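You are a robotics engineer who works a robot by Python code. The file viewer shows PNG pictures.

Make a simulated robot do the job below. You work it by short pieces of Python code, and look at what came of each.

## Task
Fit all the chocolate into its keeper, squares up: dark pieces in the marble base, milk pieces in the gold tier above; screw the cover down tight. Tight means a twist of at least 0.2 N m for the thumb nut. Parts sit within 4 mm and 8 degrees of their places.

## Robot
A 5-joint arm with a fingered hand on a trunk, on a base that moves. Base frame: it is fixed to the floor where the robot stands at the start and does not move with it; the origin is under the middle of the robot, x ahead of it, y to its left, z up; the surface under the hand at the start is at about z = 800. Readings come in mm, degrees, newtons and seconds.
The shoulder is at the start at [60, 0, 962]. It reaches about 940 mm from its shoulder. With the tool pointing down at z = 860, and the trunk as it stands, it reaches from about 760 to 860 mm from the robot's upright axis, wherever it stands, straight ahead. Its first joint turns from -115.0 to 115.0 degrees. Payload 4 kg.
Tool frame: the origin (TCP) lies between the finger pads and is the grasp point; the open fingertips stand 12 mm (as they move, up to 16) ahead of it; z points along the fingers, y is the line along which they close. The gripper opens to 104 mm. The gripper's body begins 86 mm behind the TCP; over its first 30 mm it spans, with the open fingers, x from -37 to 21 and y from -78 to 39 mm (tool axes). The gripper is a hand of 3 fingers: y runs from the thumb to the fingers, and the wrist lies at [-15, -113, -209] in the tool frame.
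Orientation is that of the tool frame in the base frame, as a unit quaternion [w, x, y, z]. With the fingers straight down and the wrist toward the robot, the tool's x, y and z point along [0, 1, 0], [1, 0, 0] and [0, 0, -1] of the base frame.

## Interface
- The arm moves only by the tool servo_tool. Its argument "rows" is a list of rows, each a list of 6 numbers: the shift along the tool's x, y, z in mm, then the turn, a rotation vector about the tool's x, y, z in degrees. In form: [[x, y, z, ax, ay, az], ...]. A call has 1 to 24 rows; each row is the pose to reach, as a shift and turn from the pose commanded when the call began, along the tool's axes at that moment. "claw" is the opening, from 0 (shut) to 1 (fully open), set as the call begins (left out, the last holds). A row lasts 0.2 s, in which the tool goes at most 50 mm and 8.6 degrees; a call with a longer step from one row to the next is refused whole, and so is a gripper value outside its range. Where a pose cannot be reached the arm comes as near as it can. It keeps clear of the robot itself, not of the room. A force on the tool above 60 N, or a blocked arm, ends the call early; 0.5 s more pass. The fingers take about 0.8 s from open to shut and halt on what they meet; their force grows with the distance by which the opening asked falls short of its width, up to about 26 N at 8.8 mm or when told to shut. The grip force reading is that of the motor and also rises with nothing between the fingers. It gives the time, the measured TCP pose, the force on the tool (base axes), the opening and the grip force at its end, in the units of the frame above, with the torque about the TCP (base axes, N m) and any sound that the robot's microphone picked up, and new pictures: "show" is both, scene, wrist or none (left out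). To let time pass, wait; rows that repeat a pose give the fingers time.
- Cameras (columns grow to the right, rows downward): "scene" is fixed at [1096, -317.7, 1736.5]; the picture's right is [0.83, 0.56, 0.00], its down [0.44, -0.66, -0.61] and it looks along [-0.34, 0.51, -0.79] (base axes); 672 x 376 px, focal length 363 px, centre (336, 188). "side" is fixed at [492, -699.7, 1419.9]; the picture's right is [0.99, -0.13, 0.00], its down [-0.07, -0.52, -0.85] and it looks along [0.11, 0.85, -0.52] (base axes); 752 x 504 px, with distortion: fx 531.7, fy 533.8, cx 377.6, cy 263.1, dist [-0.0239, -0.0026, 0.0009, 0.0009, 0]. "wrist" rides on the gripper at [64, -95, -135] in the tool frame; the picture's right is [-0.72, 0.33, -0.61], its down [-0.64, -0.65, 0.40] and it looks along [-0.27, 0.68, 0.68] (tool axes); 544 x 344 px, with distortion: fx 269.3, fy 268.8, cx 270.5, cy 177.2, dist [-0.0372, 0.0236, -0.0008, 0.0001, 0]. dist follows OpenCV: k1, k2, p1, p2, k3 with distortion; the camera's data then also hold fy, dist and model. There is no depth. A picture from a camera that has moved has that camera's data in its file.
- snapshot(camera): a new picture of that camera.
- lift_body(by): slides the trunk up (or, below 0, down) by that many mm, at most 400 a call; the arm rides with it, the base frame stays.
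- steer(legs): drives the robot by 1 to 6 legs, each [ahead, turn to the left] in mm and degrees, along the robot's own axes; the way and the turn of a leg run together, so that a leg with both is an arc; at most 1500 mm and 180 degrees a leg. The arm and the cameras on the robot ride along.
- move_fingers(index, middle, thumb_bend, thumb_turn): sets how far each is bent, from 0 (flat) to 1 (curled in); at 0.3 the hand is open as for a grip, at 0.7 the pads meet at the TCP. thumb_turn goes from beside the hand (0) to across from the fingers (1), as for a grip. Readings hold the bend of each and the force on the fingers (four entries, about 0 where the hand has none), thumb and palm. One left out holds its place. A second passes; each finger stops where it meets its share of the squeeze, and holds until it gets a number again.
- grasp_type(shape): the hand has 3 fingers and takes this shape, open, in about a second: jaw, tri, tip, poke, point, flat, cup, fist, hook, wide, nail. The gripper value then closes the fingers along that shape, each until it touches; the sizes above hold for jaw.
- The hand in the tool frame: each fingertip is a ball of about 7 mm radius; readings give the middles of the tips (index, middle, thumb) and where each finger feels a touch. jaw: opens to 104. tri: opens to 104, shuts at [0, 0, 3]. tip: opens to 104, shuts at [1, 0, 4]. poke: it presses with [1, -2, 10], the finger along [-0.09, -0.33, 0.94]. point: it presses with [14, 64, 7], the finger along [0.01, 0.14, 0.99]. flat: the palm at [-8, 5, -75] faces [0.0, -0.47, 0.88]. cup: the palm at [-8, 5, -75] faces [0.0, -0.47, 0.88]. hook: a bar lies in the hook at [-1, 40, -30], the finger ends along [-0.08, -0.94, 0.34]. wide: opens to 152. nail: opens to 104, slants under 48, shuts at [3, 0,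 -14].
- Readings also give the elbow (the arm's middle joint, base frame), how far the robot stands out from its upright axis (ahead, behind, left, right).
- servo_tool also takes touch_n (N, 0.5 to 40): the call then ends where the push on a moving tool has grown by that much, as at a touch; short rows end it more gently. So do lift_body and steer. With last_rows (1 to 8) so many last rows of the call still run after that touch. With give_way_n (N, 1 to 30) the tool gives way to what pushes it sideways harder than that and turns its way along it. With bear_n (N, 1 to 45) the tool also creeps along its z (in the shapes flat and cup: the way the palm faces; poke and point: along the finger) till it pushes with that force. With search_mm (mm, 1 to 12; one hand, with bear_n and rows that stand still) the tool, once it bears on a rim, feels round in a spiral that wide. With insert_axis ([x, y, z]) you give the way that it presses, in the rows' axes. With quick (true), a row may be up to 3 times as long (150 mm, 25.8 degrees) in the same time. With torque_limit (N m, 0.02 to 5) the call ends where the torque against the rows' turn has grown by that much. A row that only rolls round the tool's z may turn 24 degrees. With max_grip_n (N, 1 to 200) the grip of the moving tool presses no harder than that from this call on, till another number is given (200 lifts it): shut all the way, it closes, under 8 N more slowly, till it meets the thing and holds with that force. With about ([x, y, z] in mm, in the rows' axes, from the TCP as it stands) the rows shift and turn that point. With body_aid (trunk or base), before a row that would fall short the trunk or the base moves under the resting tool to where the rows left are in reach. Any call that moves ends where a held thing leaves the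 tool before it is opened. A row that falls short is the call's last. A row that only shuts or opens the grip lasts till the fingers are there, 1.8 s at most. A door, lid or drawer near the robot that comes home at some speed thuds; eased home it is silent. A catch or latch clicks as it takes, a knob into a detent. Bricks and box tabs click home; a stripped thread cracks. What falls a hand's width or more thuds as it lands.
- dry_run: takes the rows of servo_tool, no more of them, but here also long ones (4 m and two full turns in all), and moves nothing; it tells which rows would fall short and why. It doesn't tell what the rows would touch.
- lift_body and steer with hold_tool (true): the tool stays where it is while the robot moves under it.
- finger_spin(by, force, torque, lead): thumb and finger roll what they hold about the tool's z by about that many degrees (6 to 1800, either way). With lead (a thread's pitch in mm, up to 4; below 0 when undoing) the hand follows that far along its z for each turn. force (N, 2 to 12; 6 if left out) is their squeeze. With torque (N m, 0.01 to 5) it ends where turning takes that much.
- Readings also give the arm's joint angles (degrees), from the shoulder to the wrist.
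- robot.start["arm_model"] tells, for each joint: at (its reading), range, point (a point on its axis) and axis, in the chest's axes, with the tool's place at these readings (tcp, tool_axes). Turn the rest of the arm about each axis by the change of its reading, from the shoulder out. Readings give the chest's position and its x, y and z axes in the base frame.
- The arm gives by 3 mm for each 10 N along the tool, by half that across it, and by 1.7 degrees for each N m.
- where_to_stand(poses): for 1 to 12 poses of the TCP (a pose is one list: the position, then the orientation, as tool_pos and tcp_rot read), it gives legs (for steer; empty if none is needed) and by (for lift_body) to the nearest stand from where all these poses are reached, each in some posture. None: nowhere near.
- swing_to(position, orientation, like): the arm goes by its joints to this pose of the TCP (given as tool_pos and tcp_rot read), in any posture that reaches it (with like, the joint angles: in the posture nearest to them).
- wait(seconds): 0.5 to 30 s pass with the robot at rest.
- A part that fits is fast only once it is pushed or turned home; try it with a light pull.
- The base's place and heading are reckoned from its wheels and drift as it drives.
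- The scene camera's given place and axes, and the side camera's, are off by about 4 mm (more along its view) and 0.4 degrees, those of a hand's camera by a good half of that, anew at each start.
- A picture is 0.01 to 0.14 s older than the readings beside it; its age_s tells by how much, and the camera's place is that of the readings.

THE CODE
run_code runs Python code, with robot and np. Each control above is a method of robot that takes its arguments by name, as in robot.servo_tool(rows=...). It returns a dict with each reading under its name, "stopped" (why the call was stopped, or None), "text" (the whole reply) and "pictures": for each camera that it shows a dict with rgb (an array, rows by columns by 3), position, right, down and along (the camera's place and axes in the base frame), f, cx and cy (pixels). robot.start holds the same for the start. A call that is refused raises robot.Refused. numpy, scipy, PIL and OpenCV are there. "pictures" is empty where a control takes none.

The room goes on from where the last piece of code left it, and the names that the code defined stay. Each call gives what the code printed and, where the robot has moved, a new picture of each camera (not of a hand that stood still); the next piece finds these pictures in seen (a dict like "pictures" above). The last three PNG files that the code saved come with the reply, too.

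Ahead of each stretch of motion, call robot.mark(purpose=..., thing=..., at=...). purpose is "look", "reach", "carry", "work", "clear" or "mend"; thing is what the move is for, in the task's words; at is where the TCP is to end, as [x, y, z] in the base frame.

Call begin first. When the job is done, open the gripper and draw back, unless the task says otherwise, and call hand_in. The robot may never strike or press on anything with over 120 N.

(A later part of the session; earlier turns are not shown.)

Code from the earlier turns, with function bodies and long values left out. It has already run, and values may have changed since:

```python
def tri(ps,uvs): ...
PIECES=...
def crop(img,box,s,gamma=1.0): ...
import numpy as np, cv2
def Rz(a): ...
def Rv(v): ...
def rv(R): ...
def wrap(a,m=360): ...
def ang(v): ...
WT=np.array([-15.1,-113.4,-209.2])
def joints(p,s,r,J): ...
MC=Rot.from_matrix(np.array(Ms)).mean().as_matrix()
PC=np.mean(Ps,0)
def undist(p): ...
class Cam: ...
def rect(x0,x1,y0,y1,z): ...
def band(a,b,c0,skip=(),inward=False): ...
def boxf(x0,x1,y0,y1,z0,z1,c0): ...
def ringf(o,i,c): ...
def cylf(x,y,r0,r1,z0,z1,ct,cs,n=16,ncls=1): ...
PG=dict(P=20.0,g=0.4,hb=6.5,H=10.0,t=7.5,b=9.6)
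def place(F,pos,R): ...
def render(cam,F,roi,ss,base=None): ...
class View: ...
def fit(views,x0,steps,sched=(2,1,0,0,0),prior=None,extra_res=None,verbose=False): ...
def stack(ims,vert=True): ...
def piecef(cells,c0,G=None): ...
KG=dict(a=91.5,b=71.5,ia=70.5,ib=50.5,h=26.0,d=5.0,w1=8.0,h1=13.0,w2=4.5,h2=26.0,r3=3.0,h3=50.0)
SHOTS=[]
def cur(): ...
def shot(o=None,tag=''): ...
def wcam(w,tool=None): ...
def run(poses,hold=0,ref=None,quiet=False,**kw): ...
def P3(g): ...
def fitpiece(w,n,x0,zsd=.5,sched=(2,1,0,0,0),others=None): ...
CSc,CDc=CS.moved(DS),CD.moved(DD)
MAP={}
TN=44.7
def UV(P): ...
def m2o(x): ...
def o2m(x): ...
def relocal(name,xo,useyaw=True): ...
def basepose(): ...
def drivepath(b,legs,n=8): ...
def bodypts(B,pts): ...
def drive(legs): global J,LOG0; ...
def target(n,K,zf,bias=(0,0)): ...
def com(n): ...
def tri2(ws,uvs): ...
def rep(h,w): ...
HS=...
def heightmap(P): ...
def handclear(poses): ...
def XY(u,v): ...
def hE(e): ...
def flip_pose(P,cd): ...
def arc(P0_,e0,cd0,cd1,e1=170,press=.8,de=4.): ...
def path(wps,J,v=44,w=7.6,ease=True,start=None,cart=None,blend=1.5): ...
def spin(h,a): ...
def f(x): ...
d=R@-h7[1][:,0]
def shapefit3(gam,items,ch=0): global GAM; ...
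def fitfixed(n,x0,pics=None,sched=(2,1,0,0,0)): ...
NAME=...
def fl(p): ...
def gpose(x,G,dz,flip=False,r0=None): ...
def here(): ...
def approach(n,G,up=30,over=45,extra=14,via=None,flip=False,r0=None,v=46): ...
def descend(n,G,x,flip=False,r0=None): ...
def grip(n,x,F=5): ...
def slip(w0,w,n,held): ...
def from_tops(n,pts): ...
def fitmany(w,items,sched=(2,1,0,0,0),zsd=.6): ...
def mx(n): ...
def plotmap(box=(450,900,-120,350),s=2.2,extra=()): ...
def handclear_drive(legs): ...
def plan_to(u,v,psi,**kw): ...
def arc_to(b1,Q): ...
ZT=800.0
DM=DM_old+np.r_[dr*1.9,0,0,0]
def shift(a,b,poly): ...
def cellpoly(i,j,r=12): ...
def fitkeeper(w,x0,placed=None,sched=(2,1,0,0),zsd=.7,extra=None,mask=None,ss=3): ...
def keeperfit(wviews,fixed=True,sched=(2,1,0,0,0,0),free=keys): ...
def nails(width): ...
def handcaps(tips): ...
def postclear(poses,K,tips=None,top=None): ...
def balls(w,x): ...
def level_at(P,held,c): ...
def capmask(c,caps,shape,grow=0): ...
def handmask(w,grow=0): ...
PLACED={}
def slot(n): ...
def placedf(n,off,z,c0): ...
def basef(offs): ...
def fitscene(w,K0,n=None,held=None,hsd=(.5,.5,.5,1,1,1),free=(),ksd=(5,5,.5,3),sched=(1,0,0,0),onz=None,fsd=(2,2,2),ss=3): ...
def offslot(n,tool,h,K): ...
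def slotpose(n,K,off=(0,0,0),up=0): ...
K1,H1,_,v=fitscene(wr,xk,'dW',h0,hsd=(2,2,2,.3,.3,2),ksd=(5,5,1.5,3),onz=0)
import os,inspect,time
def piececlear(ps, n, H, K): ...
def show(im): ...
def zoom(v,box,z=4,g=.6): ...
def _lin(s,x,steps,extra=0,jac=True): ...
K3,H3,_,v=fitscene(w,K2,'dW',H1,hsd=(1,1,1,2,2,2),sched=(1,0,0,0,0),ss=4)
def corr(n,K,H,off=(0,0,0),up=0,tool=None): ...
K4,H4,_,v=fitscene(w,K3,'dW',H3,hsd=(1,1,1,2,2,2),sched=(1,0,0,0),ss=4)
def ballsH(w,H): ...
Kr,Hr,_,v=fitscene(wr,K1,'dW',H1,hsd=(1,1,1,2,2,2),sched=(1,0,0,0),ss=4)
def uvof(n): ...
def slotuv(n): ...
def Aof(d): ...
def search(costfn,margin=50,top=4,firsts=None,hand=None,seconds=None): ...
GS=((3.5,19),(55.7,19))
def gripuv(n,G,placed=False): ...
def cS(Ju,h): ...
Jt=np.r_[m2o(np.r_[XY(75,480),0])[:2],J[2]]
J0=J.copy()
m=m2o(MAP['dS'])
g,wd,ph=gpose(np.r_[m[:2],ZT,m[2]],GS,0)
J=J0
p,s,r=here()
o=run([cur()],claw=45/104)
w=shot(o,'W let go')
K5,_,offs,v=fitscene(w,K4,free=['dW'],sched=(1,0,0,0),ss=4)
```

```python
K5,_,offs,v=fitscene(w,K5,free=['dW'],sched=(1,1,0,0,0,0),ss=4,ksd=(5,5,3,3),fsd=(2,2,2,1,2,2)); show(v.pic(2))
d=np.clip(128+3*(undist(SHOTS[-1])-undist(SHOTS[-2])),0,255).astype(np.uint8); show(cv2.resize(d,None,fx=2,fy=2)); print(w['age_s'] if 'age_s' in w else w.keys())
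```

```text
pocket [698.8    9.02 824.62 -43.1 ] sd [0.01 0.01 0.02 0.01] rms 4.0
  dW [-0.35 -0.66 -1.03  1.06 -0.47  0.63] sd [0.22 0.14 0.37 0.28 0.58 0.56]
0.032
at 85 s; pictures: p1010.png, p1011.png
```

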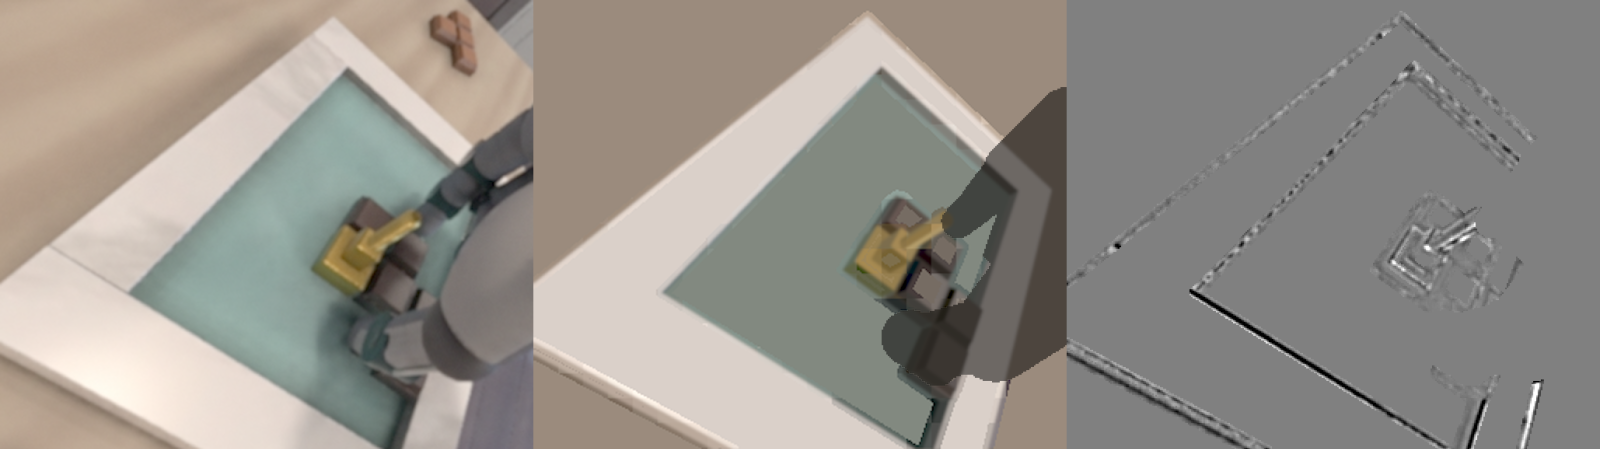

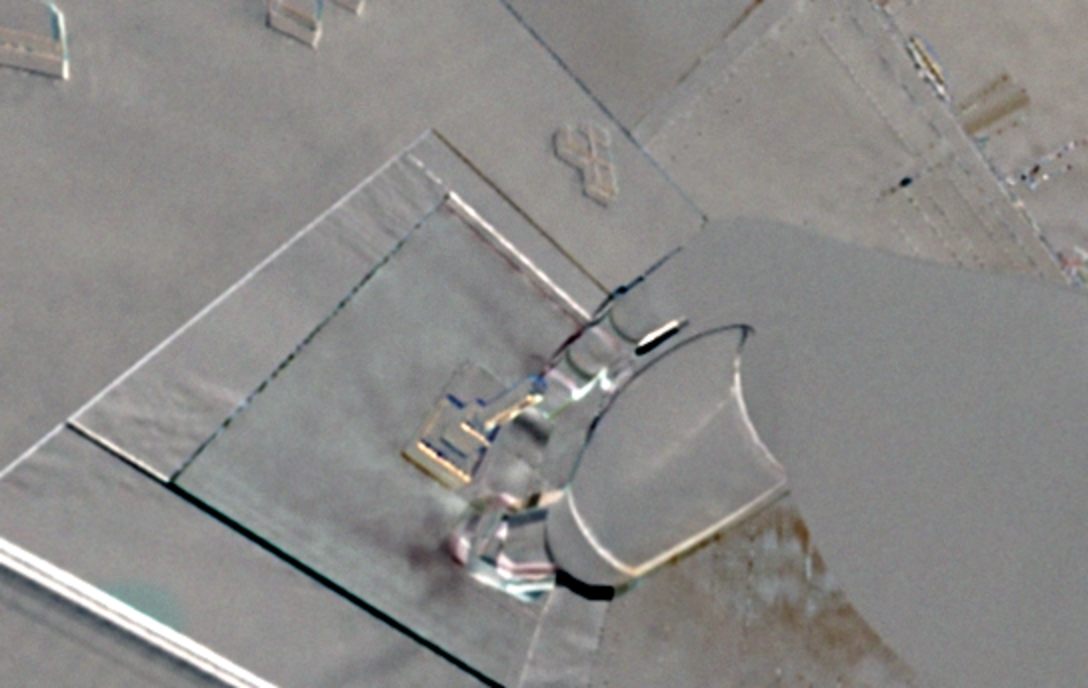

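```python
show(crop(np.clip(undist(w),0,255).astype(np.uint8),(0,200,180,344),8,1.3))
def keeperf(G=None,c0=1,post=True):
    G=G or KG; a0,a1,b0,b1=[G.get(k,G[k[0]]) for k in ('a0','a1','b0','b1')]; ch=G.get('ch',0.)
    o=rect(-a0+ch,a1-ch,-b0+ch,b1-ch,0); o2=rect(-a0,a1,-b0,b1,-ch); i=rect(-G['ia'],G['ia'],-G['ib'],G['ib'],0); d=G['d']
    F=ringf(o,i,c0)+band(o2-[0,0,G['h']-ch],o2,c0+1)+band(i-[0,0,d],i,c0+5,inward=True)+[(i-[0,0,d],c0+9)]
    if ch: F+=band(o2,o,c0+110)
    if post:
        w=G['w1']; F+=boxf(-20-w,-20+w,-w,w,-d,G['h1']-d,c0+10); w=G['w2']; F+=boxf(-20-w,-20+w,-w,w,G['h1']-d,G['h2']-d,c0+15)
        F+=cylf(-20,0,G['r3'],G['r3'],G['h2']-d,G['h3']-d,c0+20,c0+21,12,6)
    return F
print([(i,s.get('tag')) for i,s in enumerate(SHOTS)])
```

```text
[(0, None), (1, ''), (2, ''), (3, ''), (4, 'around dI'), (5, 'grip dI'), (6, 'lift dI'), (7, 'fallen'), (8, 'over fallen'), (9, 'around fallen'), (10, 'grip fallen'), (11, 'lift fallen'), (12, 'lift fallen later'), (13, 'flip start'), (14, 'flip touch'), (15, 'flip mid'), (16, 'flip end'), (17, 'flip open'), (18, 'over dW'), (19, 'around dW'), (20, 'grip dW'), (21, 'lift dW'), (22, 'carry dW'), (23, 'over dW'), (24, 'around dW'), (25, 'grip dW'), (26, 'turned dW'), (27, 'pressed dW'), (28, 'lift dW'), (29, 'wait dW'), (30, 'regrip dW'), (31, 'grip dW'), (32, 'rim dW'), (33, 'W over slot'), (34, 'W down'), (35, 'W let go')]
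at 85 s; pictures: p1012.png
```

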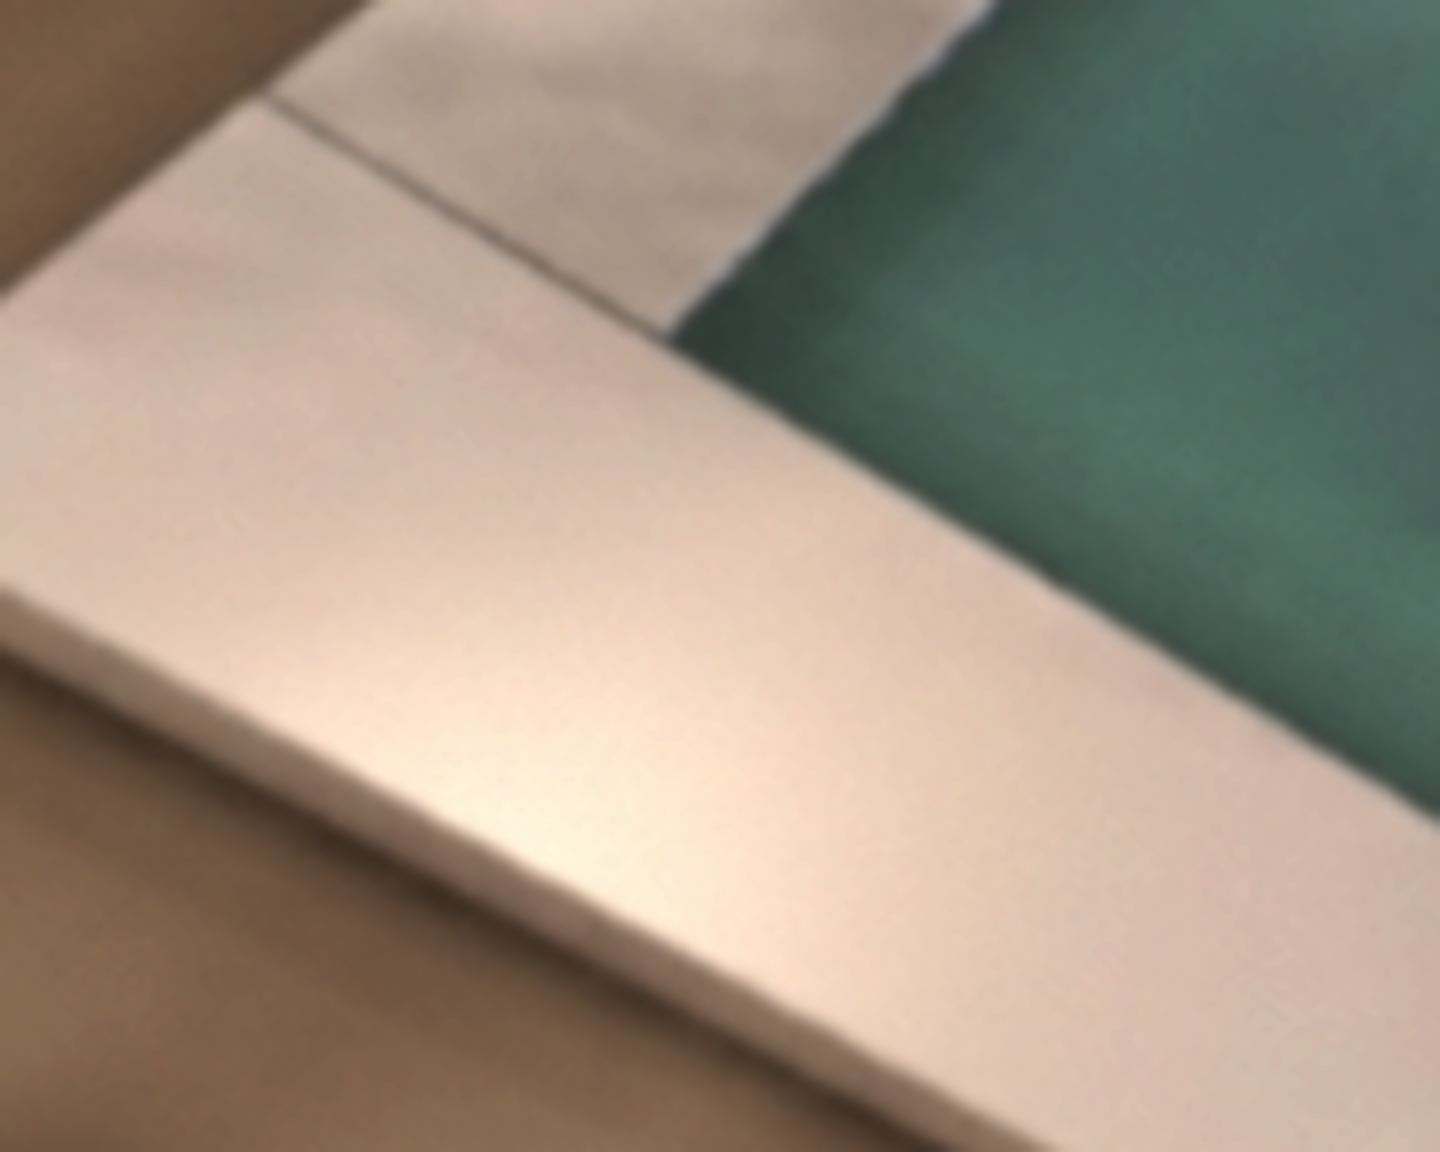

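```python
def maskoff(w,F,grow=3):
    lab=render(wcam(w),F,(0,0,544,344),1)[0]>0; return ~(cv2.dilate(lab.astype(np.uint8),np.ones((2*grow+1,2*grow+1)))>0)
def heldF(w,n,H,c0=90): p,R=w['tool']; return place(piecef(PIECES[n]['cells'],c0),p+R@H[0],R@H[1])
items=[(SHOTS[32],Kr,heldF(SHOTS[32],'dW',Hr)),(SHOTS[33],K3,heldF(SHOTS[33],'dW',H3)),(SHOTS[34],K4,heldF(SHOTS[34],'dW',H4)),(SHOTS[35],K5,heldF(SHOTS[34],'dW',H4)),(SHOTS[23],K1,None),(SHOTS[31],K1,None)]
keys=['a','b','ia','ib','d','h']; x0=[KG[k] for k in keys]+[0,0]; n0=len(x0); sd0=[2,2,1,1,1,2,.4,.4]
for it in items: x0+=list(it[1])+[0,0]; sd0+=[5,5,1.5,2,.1,.1]
x0=np.array(x0,float); views=[]
for k,(w_,K_,F_) in enumerate(items):
    def fn(x,k=k,w_=w_):
        q=x[n0+6*k:n0+6*k+6]; G=dict(KG,**dict(zip(keys,x))); cam=wcam(w_)
        # common turn of the camera on its mount, about the two level axes of the tool
        p,R=w_['tool']; Q=R@Rv([x[6],x[7],0])@R.T; cam=Cam(w_,cam.pos,cam.R@Q.T)
        return cam,place(keeperf(G),q[:3],Rv([q[4],q[5],0])@Rz(q[3]))
    m=handmask(w_,1)&(maskoff(w_,F_) if F_ else True)
    views.append(View(fn,x0,m,sig=.9,ss=3,near=3,margin=10,deps=list(range(n0))+list(range(n0+6*k,n0+6*k+6))))
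t0=time.time(); x,sd=fit(views,x0,[.3]*6+[.15,.15]+[.3,.3,.3,.2,.2,.2]*len(items),sched=(1.5,.7,0,0,0),prior=(x0,sd0)); print(time.time()-t0)
print(dict(zip(keys,x.round(2))),x[6:8],sd[:n0].round(2)); print(x[n0:].reshape(-1,6).round(2)); print([round(v.rms,1) for v in views])
show(stack([views[i].pic(2) for i in (0,3)])); show(stack([views[i].pic(2) for i in (4,5)]))
```

```text
38.53259778022766
{'a': np.float64(92.9), 'b': np.float64(73.25), 'ia': np.float64(70.51), 'ib': np.float64(50.64), 'd': np.float64(6.77), 'h': np.float64(22.16)} [-0.34704547  0.00354363] [0.02 0.01 0.02 0.01 0.04 0.08 0.01 0.01]
[[700.11   8.19 825.9  -43.05  -0.42  -0.12]
 [699.12   8.07 825.75 -43.03  -0.42  -0.24]
 [699.55   8.22 824.9  -43.11  -0.36  -0.15]
 [699.1    8.61 825.6  -43.07  -0.43  -0.09]
 [700.22   9.96 827.85 -42.96  -0.12  -0.17]
 [698.79  12.27 823.87 -42.52  -0.01  -0.01]]
[np.float64(3.8), np.float64(3.2), np.float64(2.9), np.float64(3.0), np.float64(4.9), np.float64(4.2)]
at 85 s; pictures: p1013.png, p1014.png
```

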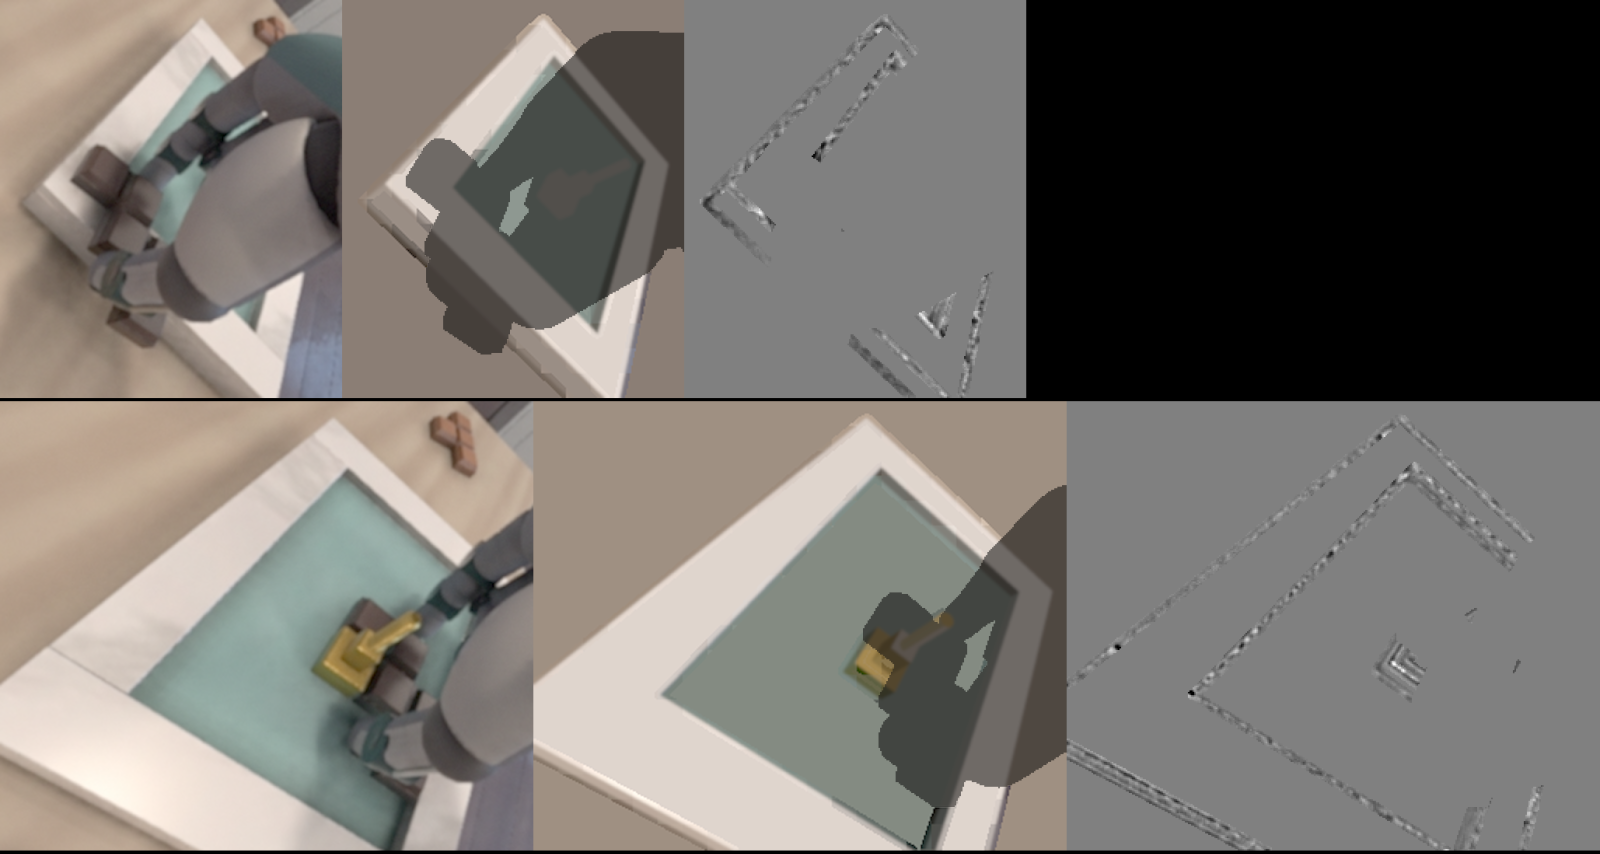

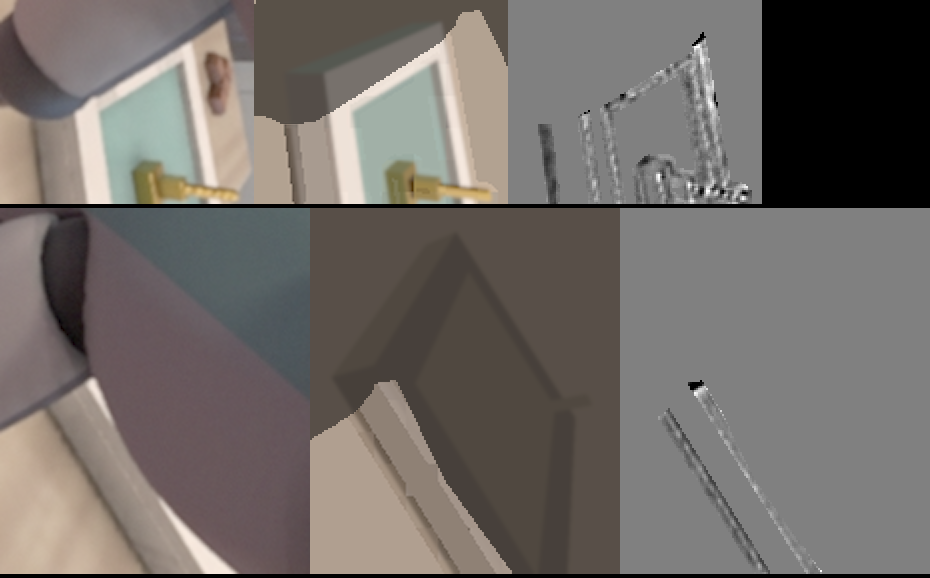

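```python
KG.update(a=92.9,b=73.25,ia=70.5,ib=50.6,d=6.8,h=22.2)
TL=[]
for w_,K_,F_ in items[:4]:
    cam=wcam(w_); fn=lambda q:(cam,place(keeperf(),q[:3],Rv([q[4],q[5],0])@Rz(q[3])))
    q0=np.r_[K_,0,0]; v=View(fn,q0,handmask(w_,1)&maskoff(w_,F_),sig=.9,ss=6,near=3,margin=10)
    q,sd=fit([v],q0,[.4,.4,.5,.3,.4,.4],sched=(1,1,0,0,0,0,0,0),prior=(q0,[5,5,3,2,2,2])); t=w_['tool'][1].T@[q[4],q[5],0]; TL.append(t)
    print(q.round(2),sd.round(2),round(v.rms,2),'tilt in tool axes',t.round(2))
```

```text
[699.43   8.69 824.88 -43.04  -0.26   0.17] [0.02 0.04 0.04 0.02 0.04 0.02] 3.76 tilt in tool axes [-0.01 -0.31 -0.  ]
[698.49   8.71 825.1  -43.03  -0.25   0.04] [0.01 0.01 0.01 0.01 0.02 0.01] 3.13 tilt in tool axes [-0.15 -0.2  -0.01]
[698.96   8.81 824.25 -43.11  -0.18   0.11] [0.01 0.01 0.01 0.01 0.02 0.01] 2.85 tilt in tool axes [-0.04 -0.21 -0.  ]
[698.51   9.2  824.96 -43.07  -0.25   0.19] [0.01 0.01 0.01 0.01 0.02 0.01] 3.0 tilt in tool axes [-0.04 -0.31 -0.  ]
at 85 s; pictures: none, as the robot has not moved
```

```python
t=np.array([-.06,-.25,0]); DM0=DM.copy(); pos=PC+MC@DM[:3]; M=MC@Rv(DM[3:6]); Pp=np.array([0,0,8.])
pos=Pp+Rv(-t)@(pos-Pp); M=Rv(-t)@M; DM=np.r_[MC.T@(pos-PC),rv(MC.T@M)]; print(DM0,DM)
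p,s,r=here(); ps=path([(p+[0,0,25],s,r),(p+[0,0,70]+Rz(K5[3])@[0,-6,0],s,r)],J,v=30); print(postclear(ps,K5))
o=run(ps); w=shot(o,'above W')
K6,_,offs,v=fitscene(w,K5,free=['dW'],sched=(1,1,0,0,0),ss=5); show(v.pic(2)); print(offs)
```

```text
[ 1.20211878  1.72733555  3.44121559 -0.16270603 -0.00692343 -0.22138802] [ 1.92198486  1.87543448  3.4531774  -0.12339235 -0.20871223 -0.06699955]
(12.6, 'pose', 0, 'part', 0)
t=86.4 at [670.8  -4.  901.9] rd-cmd [array([0.4, 1.1, 0.6]), array([-2.6, -0.9,  1.3])] [-0.04 -0.13  0.07] F [0.2, 0.0, 0.7] w 44.2 grip 0.0
pocket [698.63   8.5  824.59 -43.07] sd [0.01 0.01 0.02 0.01] rms 3.1
  dW [ 0.34 -0.8  -0.63] sd [0.05 0.05 0.13]
{'dW': array([ 0.34395359, -0.79610417, -0.62793625])}
at 86 s; pictures: scene, wrist, side, p1015.png
```

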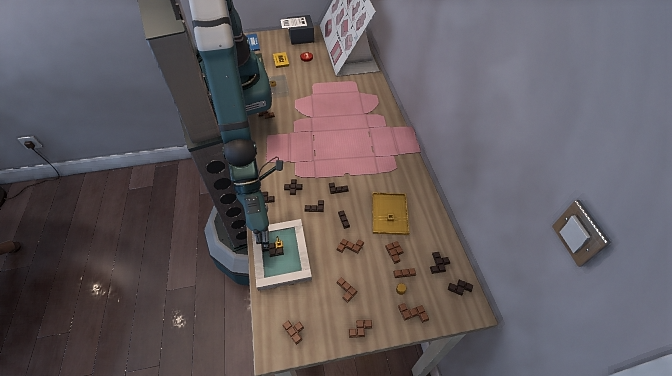

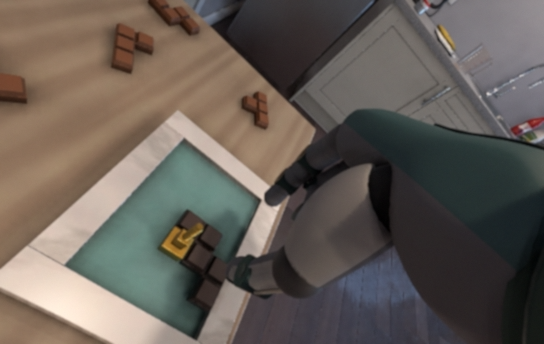

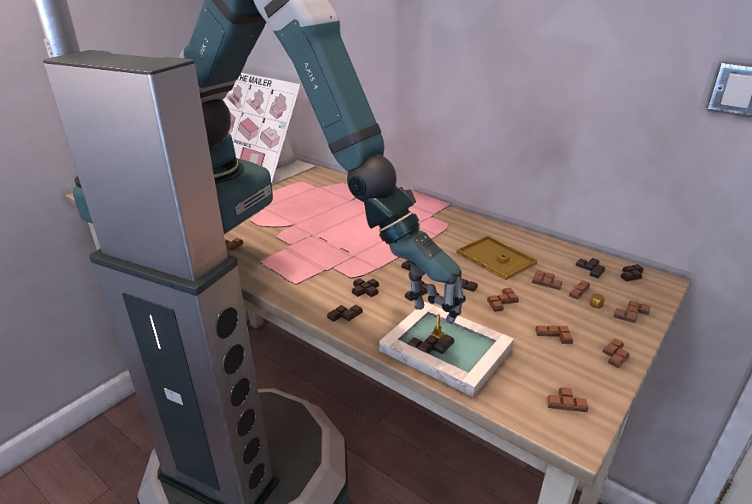

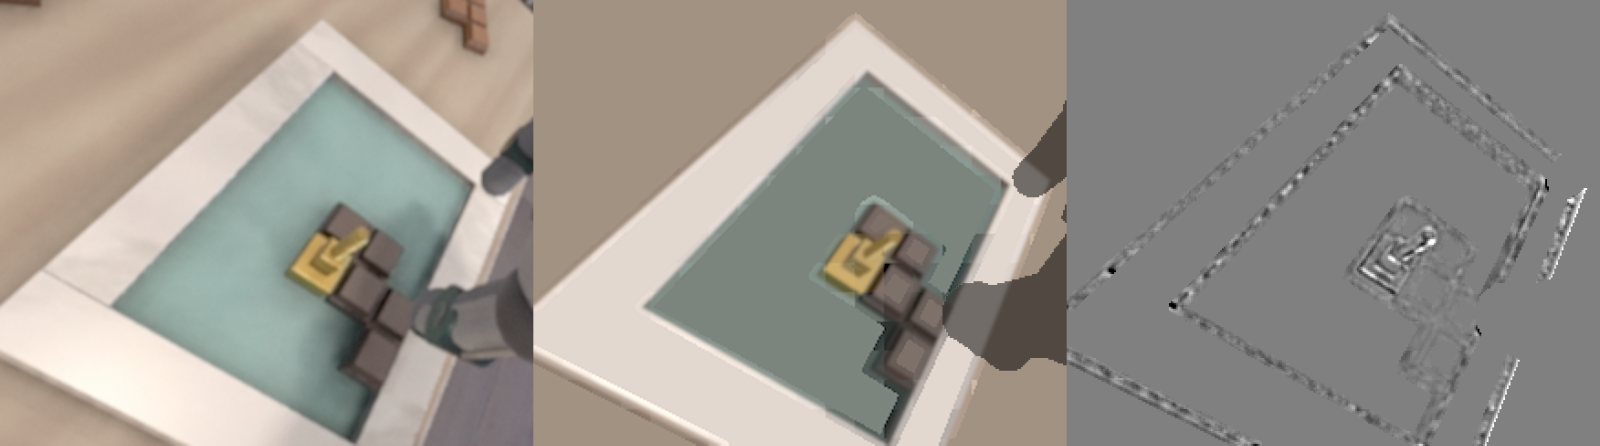

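```python
PLACED['dW']=np.array([.1,-.6,-.6]); relocal('K',K6[[0,1,3]]); KZ=824.8
legs=[[-320.0,-65.0],[380.0,37.0]]
B=drivepath(basepose(),legs); print(UV(bodypts(B[-1:],[(60,0)]))[0],handclear_drive(legs))
m=m2o(MAP['dS']); robot.mark(purpose='reach',thing=NAME['dS'],at=fl(np.r_[m[:2]+(Rz(m[2])@[30,19,0])[:2],812]))
o=drive(legs); print(UV(o2m(np.r_[J[:2],0])),basepose(),here())
```

```text
[[ 88.11585885 464.75630903]] ((86.4, 'pose', 0, 'part', 9), 19.9, [[482.0, 470.0], [439.0, 22.0], [162.0, -333.0], [412.0, -78.0], [568.0, 243.0]])
t=92.0 drove [[-320.0, -65.0], [380.0, 37.0]] stopped None base [333.9, 225.2, 30.3] w 44.4 grip 0.0
[ 92.86152669 455.946932  ] [337.06649195 225.3676337   29.27169953] (array([ 572.8, -237.1,  901.3]), np.float64(142.41271514811578), 1.9691774021729618)
at 92 s; pictures: scene, wrist, side
```

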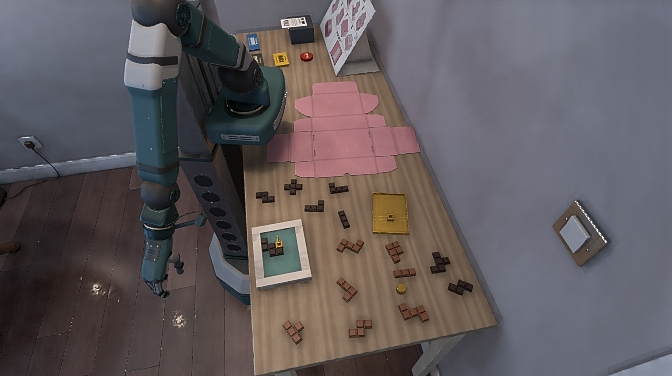

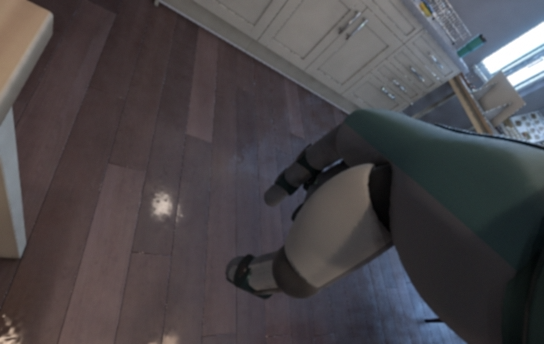

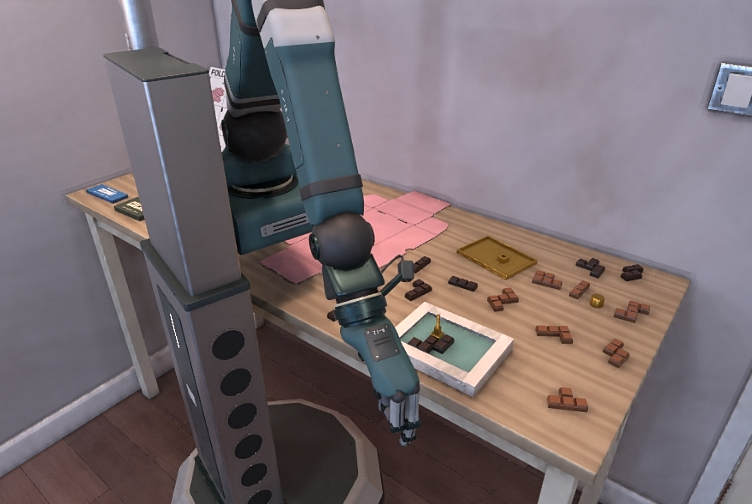

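```python
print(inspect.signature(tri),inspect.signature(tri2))
def handpts(tips):
    caps=handcaps(tips); return np.vstack([np.array([np.r_[a+(b-a)*t,ra+(rb-ra)*t] for a,ra,b,rb in caps for t in np.linspace(0,1,4)]),HS])
def tipsat(wd): return [[0,wd/2+8,4.3],[-8,-4,-56],[0,-wd/2-8,2.5]]
def wallgap(ps,wd):
    S=handpts(tipsat(wd)); out=[]
    for p,R in ps:
        P=S[:,:3]@R.T+p; uv=np.array([UV(o2m(np.r_[q[:2],0])) for q in P]); out.append((uv[:,1]+S[:,3]).max())
    return np.round(max(out),1)
m=m2o(MAP['dS']); x=np.r_[m[:2],ZT,m[2]]
g,wd,ph=gpose(x,GS,0); print(ph,joints(*g,J),wallgap([P3(g)],53),wallgap([P3(g)],40))
a=crop(seen['scene']['rgb'],(530,180,630,280),6); b=crop(seen['side']['rgb'],(652,40,752,140),6)
c=crop(seen['scene']['rgb'],(420,240,520,340),6); d=crop(seen['side']['rgb'],(610,230,710,330),6)
show(stack([np.hstack([a,b]),np.hstack([c,d])]))
```

```text
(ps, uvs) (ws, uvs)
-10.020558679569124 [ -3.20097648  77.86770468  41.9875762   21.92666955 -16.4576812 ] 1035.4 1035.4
at 92 s; pictures: p1016.png
```

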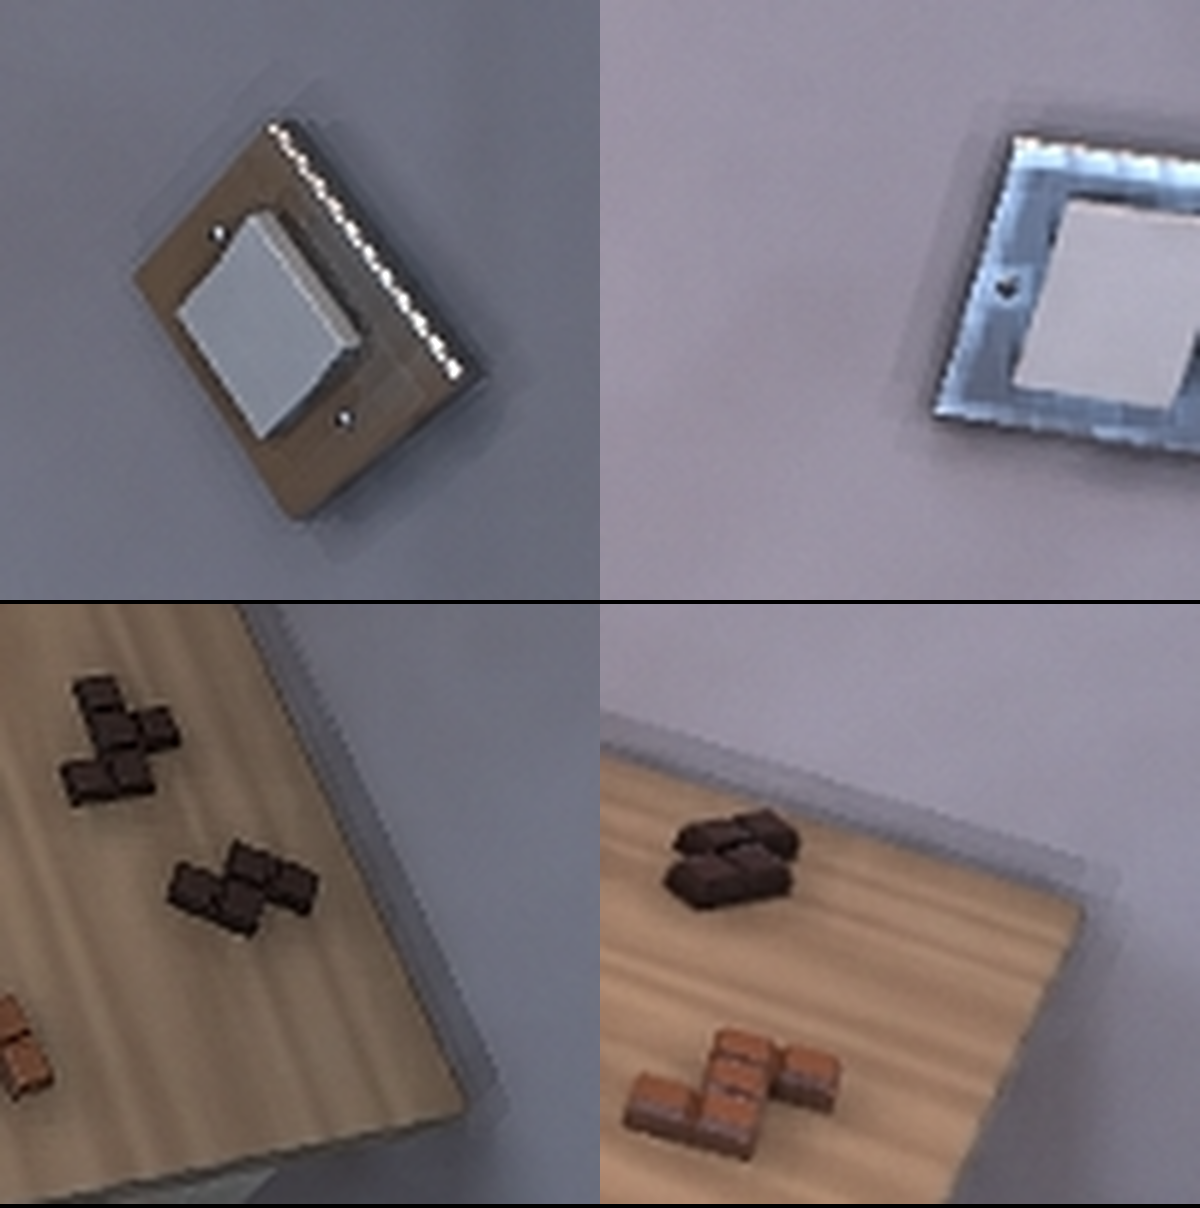

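```python
def undpt(p,uv):
    K=np.array([[p['f'],0,p['cx']],[0,p.get('fy',p['f']),p['cy']],[0,0,1]]); return cv2.undistortPoints(np.array(uv,float).reshape(-1,1,2),K,np.asarray(p.get('dist',np.zeros(5)),float),P=K).reshape(-1,2)
def tric(a,b):
    ra=CSc.ray(undpt(seen['scene'],a))[0]; rb=CDc.ray(undpt(seen['side'],b))[0]
    t=np.linalg.lstsq(np.c_[ra,-rb],CDc.pos-CSc.pos,rcond=None)[0]; A,B=CSc.pos+t[0]*ra,CDc.pos+t[1]*rb; return (A+B)/2,np.linalg.norm(A-B)
f=lambda o,q:(o[0]+(q[0]+.5)/6-.5,o[1]+(q[1]+.5)/6-.5)
for a,b in (((218,233),(408,287)),((272,128),(416,138)),((133,278),(333,412))):
    X,e=tric(f((530,180),a),f((652,40),b)); print(UV(X).round(1),X[2].round(),e.round(1))
X,e=tric(f((420,240),(466,506)),f((610,230),(484,304))); print('corner',UV(X).round(1),X[2].round(),e.round(1))
for q in ((238,2),(350,250),(466,506)): print(UV(CSc.onz(f((420,240),q),800)).round(1))
for q in ((2,146),(240,220),(484,304)): print(UV(CDc.onz(undpt(seen['side'],f((610,230),q)),800)).round(1))
S=handpts(tipsat(50)); p,R=P3(g); P=S[:,:3]@R.T+p; vv=np.array([UV(o2m(np.r_[q[:2],0]))[1] for q in P])+S[:,3]
for i in np.argsort(-vv)[:8]: print(S[i].round(),vv[i].round(1))
```

```text
[ 728.3 1027. ] 1192.0 1.0
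[ 719.2 1025.7] 1234.0 0.6
[ 718.7 1025.9] 1152.0 0.8
corner [ 788.8 1016.9] 797.0 0.2
[[ 543.8 1016.2]]
[[ 673.7 1015.7]]
[[ 789.3 1015.5]]
[[ 616.7 1017.5]]
[[ 704.3 1017.3]]
[[ 789.1 1011.5]]
[  2.  48. -55.  17.] 1035.4
[  4.  45. -62.  15.] 1032.8
[  3.  47. -50.  14.] 1031.8
[  3.  49. -38.  13.] 1030.9
[  2.  51. -26.  12.] 1029.9
[  2.  51. -26.  12.] 1029.4
[ -5.  30. -85.  22.] 1024.8
[  1.  47. -21.  11.] 1024.7
at 92 s; pictures: none, as the robot has not moved
```

```python
Kn=np.r_[m2o(MAP['K'])[:2],KZ,m2o(MAP['K'])[2]]
for G in (((3.5,25),(55.7,14.3)),((3.5,24),(55.7,14.5)),((3.5,22),(55.7,14.5)),((3.5,17.5),(55.7,17.5)),((-16.5,1.5),(35.7,1.5)),((-16.5,5),(35.7,-4))):
    g,wd,ph=gpose(x,G,0); g2,_,ph2=gpose(slotpose('dS',Kn),G,.5)
    print(G,'pick tilt %.1f'%ph,'wall',wallgap([P3(g)],50),'r %.0f'%np.linalg.norm((g[0]-J)[:2]),'| place tilt %.1f'%ph2,postclear([P3(g2)],Kn,tipsat(34)),'r %.0f'%np.linalg.norm((g2[0]-J)[:2]),joints(*g2,J).round())
```

```text
((3.5, 25), (55.7, 14.3)) pick tilt -1.6 wall 1024.8 r 781 | place tilt 14.2 (9.7, 'pose', 0, 'part', 9) r 398 [-37.  36. 144. -39.  23.]
((3.5, 24), (55.7, 14.5)) pick tilt -2.5 wall 1025.9 r 782 | place tilt 13.2 (10.0, 'pose', 0, 'part', 9) r 398 [-37.  35. 144. -38.  22.]
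((3.5, 22), (55.7, 14.5)) pick tilt -4.1 wall 1027.6 r 782 | place tilt 11.4 (10.2, 'pose', 0, 'part', 9) r 398 [-37.  35. 143. -37.  19.]
((3.5, 17.5), (55.7, 17.5)) pick tilt -10.1 wall 1034.5 r 782 | place tilt 5.6 (14.0, 'pose', 0, 'part', 9) r 398 [-36.  34. 142. -34.   9.]
((-16.5, 1.5), (35.7, 1.5)) pick tilt -11.2 wall 1009.6 r 766 | place tilt 4.2 (-3.9, 'pose', 0, 'part', 7) r 375 [-38.  34. 146. -37.   7.]
((-16.5, 5), (35.7, -4)) pick tilt -4.1 wall 1000.2 r 767 | place tilt 10.9 (-10.2, 'pose', 0, 'part', 7) r 375 [-39.  34. 147. -40.  18.]
at 92 s; pictures: none, as the robot has not moved
```

```python
def approach(n,G,up=0,over=30,extra=11,via=None,flip=False,r0=None,v=46,back=0,hover=32,go=True):
    m=m2o(MAP[n]); x=np.array([m[0],m[1],ZT,m[2]]); g,wd,ph=gpose(x,G,hover,flip,r0)
    d=g[0]-J; d[2]=0; g=(g[0]-back*d/np.linalg.norm(d),g[1],g[2])
    print('tilt %.1f'%ph,'joints',joints(*g,J).round(1),'r %.0f'%np.linalg.norm((g[0]-J)[:2]))
    p,s,r=here(); wps=([(p+[0,0,up],s,r)] if up else [])+(via or [])+([(g[0]+[0,0,over],g[1],g[2])] if over else [])+[g]
    ps=path(wps,J,v=v); hc=handclear(ps[2:]); print(len(ps),'rows, clear',hc,'wall',wallgap(ps[-4:],wd+extra))
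    if not go: return ps
    assert hc[0]>8
    robot.mark(purpose='reach',thing=NAME[n],at=fl(gpose(x,G,0,flip,r0)[0][0]))
    o=run(ps,claw=min(1.0,(wd+extra)/104)); w=shot(o,'over '+n)
    x1,v1=fitpiece(w,n,x,sched=(3,2,1,0,0),zsd=.8); return w,x1,v1
GS=((3.5,24),(55.7,14.5))
w,x1,v=approach('dS',GS,over=0,back=22); print(m2o(MAP['dS'])); show(v.pic(5))
```

```text
tilt -2.5 joints [-3.8 68.8 54.6 19.4 -4.2] r 760
18 rows, clear (42.9, 'pose', 15, 'part', 9) wall 1011.4
t=96.7 at [1140.9  219.3  842.7] rd-cmd [array([ 0.1,  0.1, -1.3]), array([-0.6, -0.9, -1.5])] [ 0.25 -0.02 -0.18] F [0.0, -0.5, -0.1] w 50.5 grip 0.1
dS fit [1135.85  187.69  801.07    9.45] sd [0.31 0.25 0.42 0.27] rms 1.8
[1136.86076324  194.23780377   10.08917665]
at 97 s; pictures: scene, wrist, side, p1017.png
```

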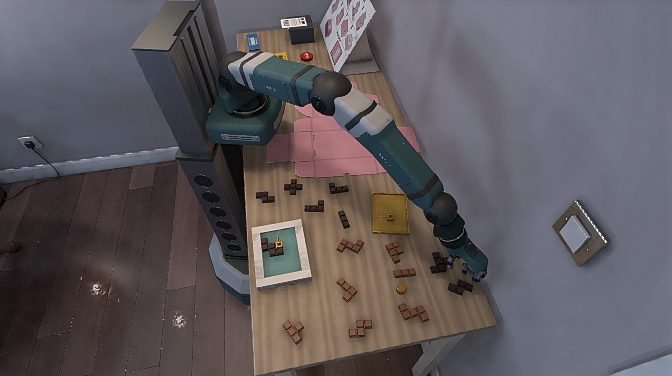

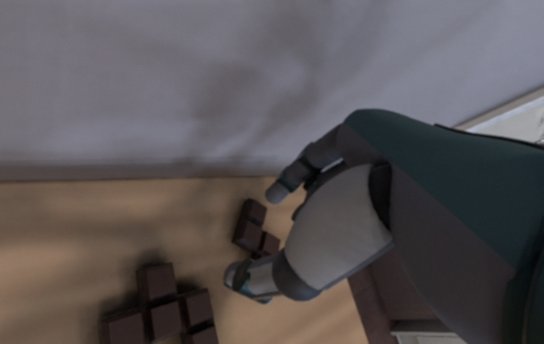

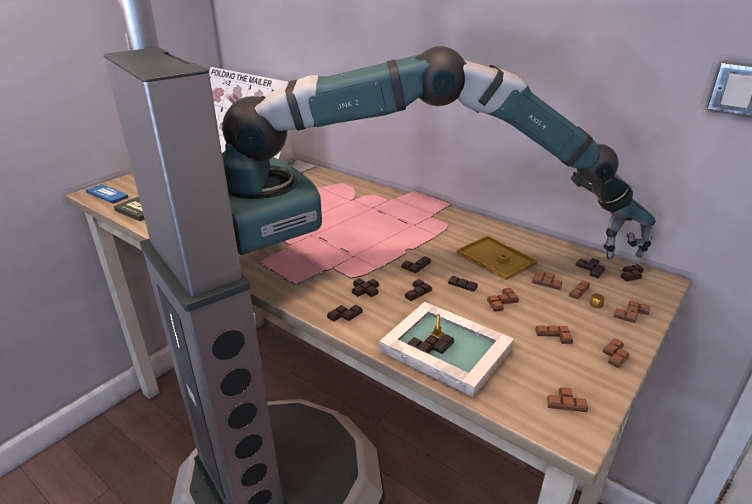

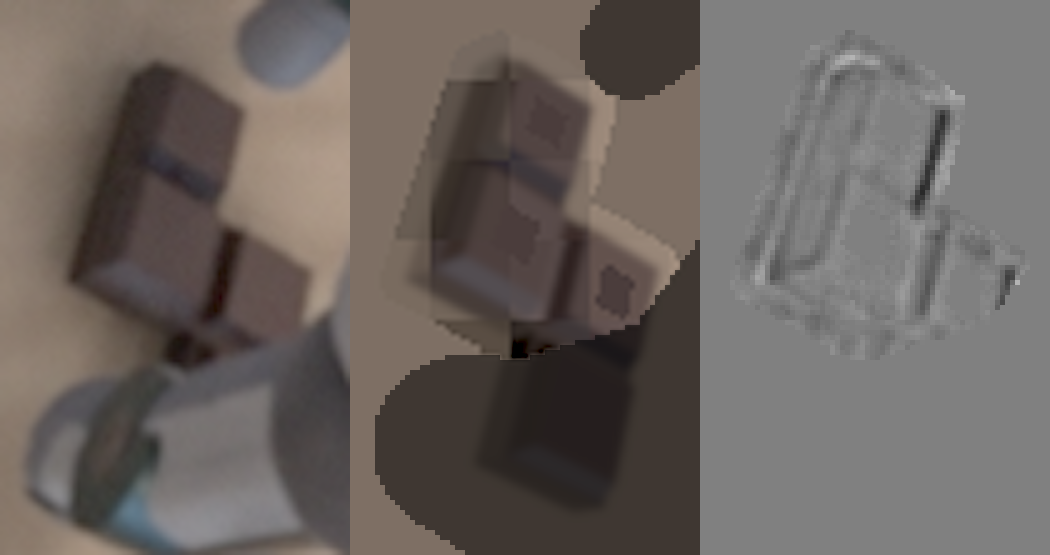

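```python
x1,v=fitpiece(w,'dS',x1,sched=(1,0,0,0),zsd=.8)
its=[(w,'dS',x1)]
m=m2o(MAP['dF']); xF,vF=fitpiece(w,'dF',np.r_[m[:2]+x1[:2]-m2o(MAP['dS'])[:2],ZT,m[2]],sched=(3,2,1,0,0),zsd=1); its.append((w,'dF',xF))
OMs=np.array([-0.9078593,-10.5232247,1.6])
def m2o_(x,O): return np.r_[(Rz(O[2])@np.r_[x[:2],0])[:2]+O[:2],x[2]+O[2]]
for k,n in ((32,'dL'),(32,'dI'),(32,'mN'),(31,'dJ'),(23,'dX'),(31,'dX')):
    m=m2o_(MAP[n],OMs); c=wcam(SHOTS[k]); uv=c.uv(np.r_[m[:2]+(Rz(m[2])@com(n))[:2],806]); print(k,n,uv.round())
    if 10<uv[0]<330 and 10<uv[1]<335:
        xx,vv=fitpiece(SHOTS[k],n,np.r_[m[:2],ZT,m[2]],sched=(3,3,2,1,0,0),zsd=1.5); its.append((SHOTS[k],n,xx))
```

```text
dS fit [1136.69  186.01  800.39    9.92] sd [0.17 0.13 0.24 0.12] rms 1.2
dF fit [1075.96  233.9   799.56   44.08] sd [0.03 0.05 0.11 0.05] rms 0.9
32 dL [ 55. 208.]
dL fit [664.87 178.06 799.63  33.32] sd [0.02 0.01 0.07 0.03] rms 1.7
32 dI [55. 56.]
dI fit [780.25 208.82 798.84 -37.75] sd [0.06 0.01 0.06 0.03] rms 1.2
32 mN [162.  33.]
mN fit [845.97 143.95 799.02   4.83] sd [0.15 0.04 0.12 0.06] rms 1.8
31 dJ [203. 145.]
dJ fit [689.49 279.42 798.39  45.45] sd [0.05 0.02 0.06 0.03] rms 1.3
23 dX [170. 340.]
31 dX [283. 378.]
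at 97 s; pictures: none, as the robot has not moved
```

```python
src='''
def fit(views,x0,steps,sched=(2,1,0,0,0),prior=None,extra_res=None,verbose=False,tol=.12,nmax=9):
    x=np.array(x0,float); steps=np.array(steps,float); fr=steps>0
    for ex in [e for e in sched if e>0]+[0]:
        for rep in range(4 if ex>0 else nmax):
            Hs=np.zeros((len(x),len(x))); g=np.zeros(len(x))
            for v in views:
                Jc,r=(v.lin0 if ex>1.2 else v.lin)(x,steps*(1+ex),ex); Hs+=Jc.T@Jc; g+=Jc.T@r
            if prior is not None:
                w=1/np.array(prior[1],float)**2; Hs+=np.diag(w); g+=w*(np.array(prior[0])-x)
            if extra_res is not None:
                r=extra_res(x); Jc=np.array([(extra_res(x+np.eye(len(x))[i]*1e-3)-r)/1e-3 for i in range(len(x))]).T; Hs+=Jc.T@Jc; g-=Jc.T@r
            Hf=Hs[np.ix_(fr,fr)]+np.diag(1e-3/steps[fr]**2); dx=np.linalg.solve(Hf,g[fr]); mx=np.abs(dx/steps[fr]).max()
            if mx>8*(1+ex): dx*=8*(1+ex)/mx
            x[fr]+=dx*(1.3 if ex==0 and rep>0 and dx@(Hf@last)>0 else 1); last=dx
            if verbose: print(ex,x.round(2),[round(v.rms,2) for v in views])
            if mx<(.8*ex if ex else tol): break
        else:
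            if ex==0 and mx>.4: print('fit still moving',round(mx,2))
    for v in views: v.lin(x,steps,0,jac=False)
    sd=np.zeros(len(x)); sd[fr]=np.sqrt(np.diag(np.linalg.inv(Hf)))
    return x,sd
'''
exec(src); open('vis.py','a').write(src)
keys=['g','hb','H','t','b']; x0=[PG[k] for k in keys]; n0=len(x0); sd0=[.3,1,1,.5,.5]
for it in its: x0+=list(it[2]); sd0+=[5,5,3,3]
x0=np.array(x0,float); views=[]
for k,(w_,n,_) in enumerate(its):
    def fn(x,k=k,cam=wcam(w_),n=n):
        q=x[n0+4*k:n0+4*k+4]; return cam,place(piecef(PIECES[n]['cells'],1,dict(PG,**dict(zip(keys,x)))),q[:3],Rz(q[3]))
    views.append(View(fn,x0,handmask(w_,1),sig=.9,ss=6,deps=list(range(n0))+list(range(n0+4*k,n0+4*k+4))))
t0=time.time(); x,sd=fit(views,x0,[.15,.4,.4,.2,.2]+[.3,.3,.5,.4]*len(its),sched=(0,),prior=(x0,sd0),nmax=14); print(time.time()-t0)
print(dict(zip(keys,x.round(2))),sd[:n0].round(2)); print(x[n0:].reshape(-1,4).round(2)); print([round(v.rms,2) for v in views])
show(stack([views[i].pic(4) for i in (0,1,2,3)]))
```

```text
6.714254140853882
{'g': np.float64(0.39), 'hb': np.float64(7.61), 'H': np.float64(11.87), 't': np.float64(7.42), 'b': np.float64(8.9)} [0.01 0.03 0.03 0.01 0.01]
[[1136.19  186.38  801.02    9.82]
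 [1075.89  234.15  799.99   44.15]
 [ 664.7   178.07  799.73   33.29]
 [ 779.73  208.81  799.3   -37.72]
 [ 845.7   144.07  799.13    4.84]
 [ 689.17  279.48  798.65   45.41]]
[np.float64(1.2), np.float64(0.88), np.float64(1.42), np.float64(1.18), np.float64(1.83), np.float64(1.22)]
at 97 s; pictures: p1018.png
```

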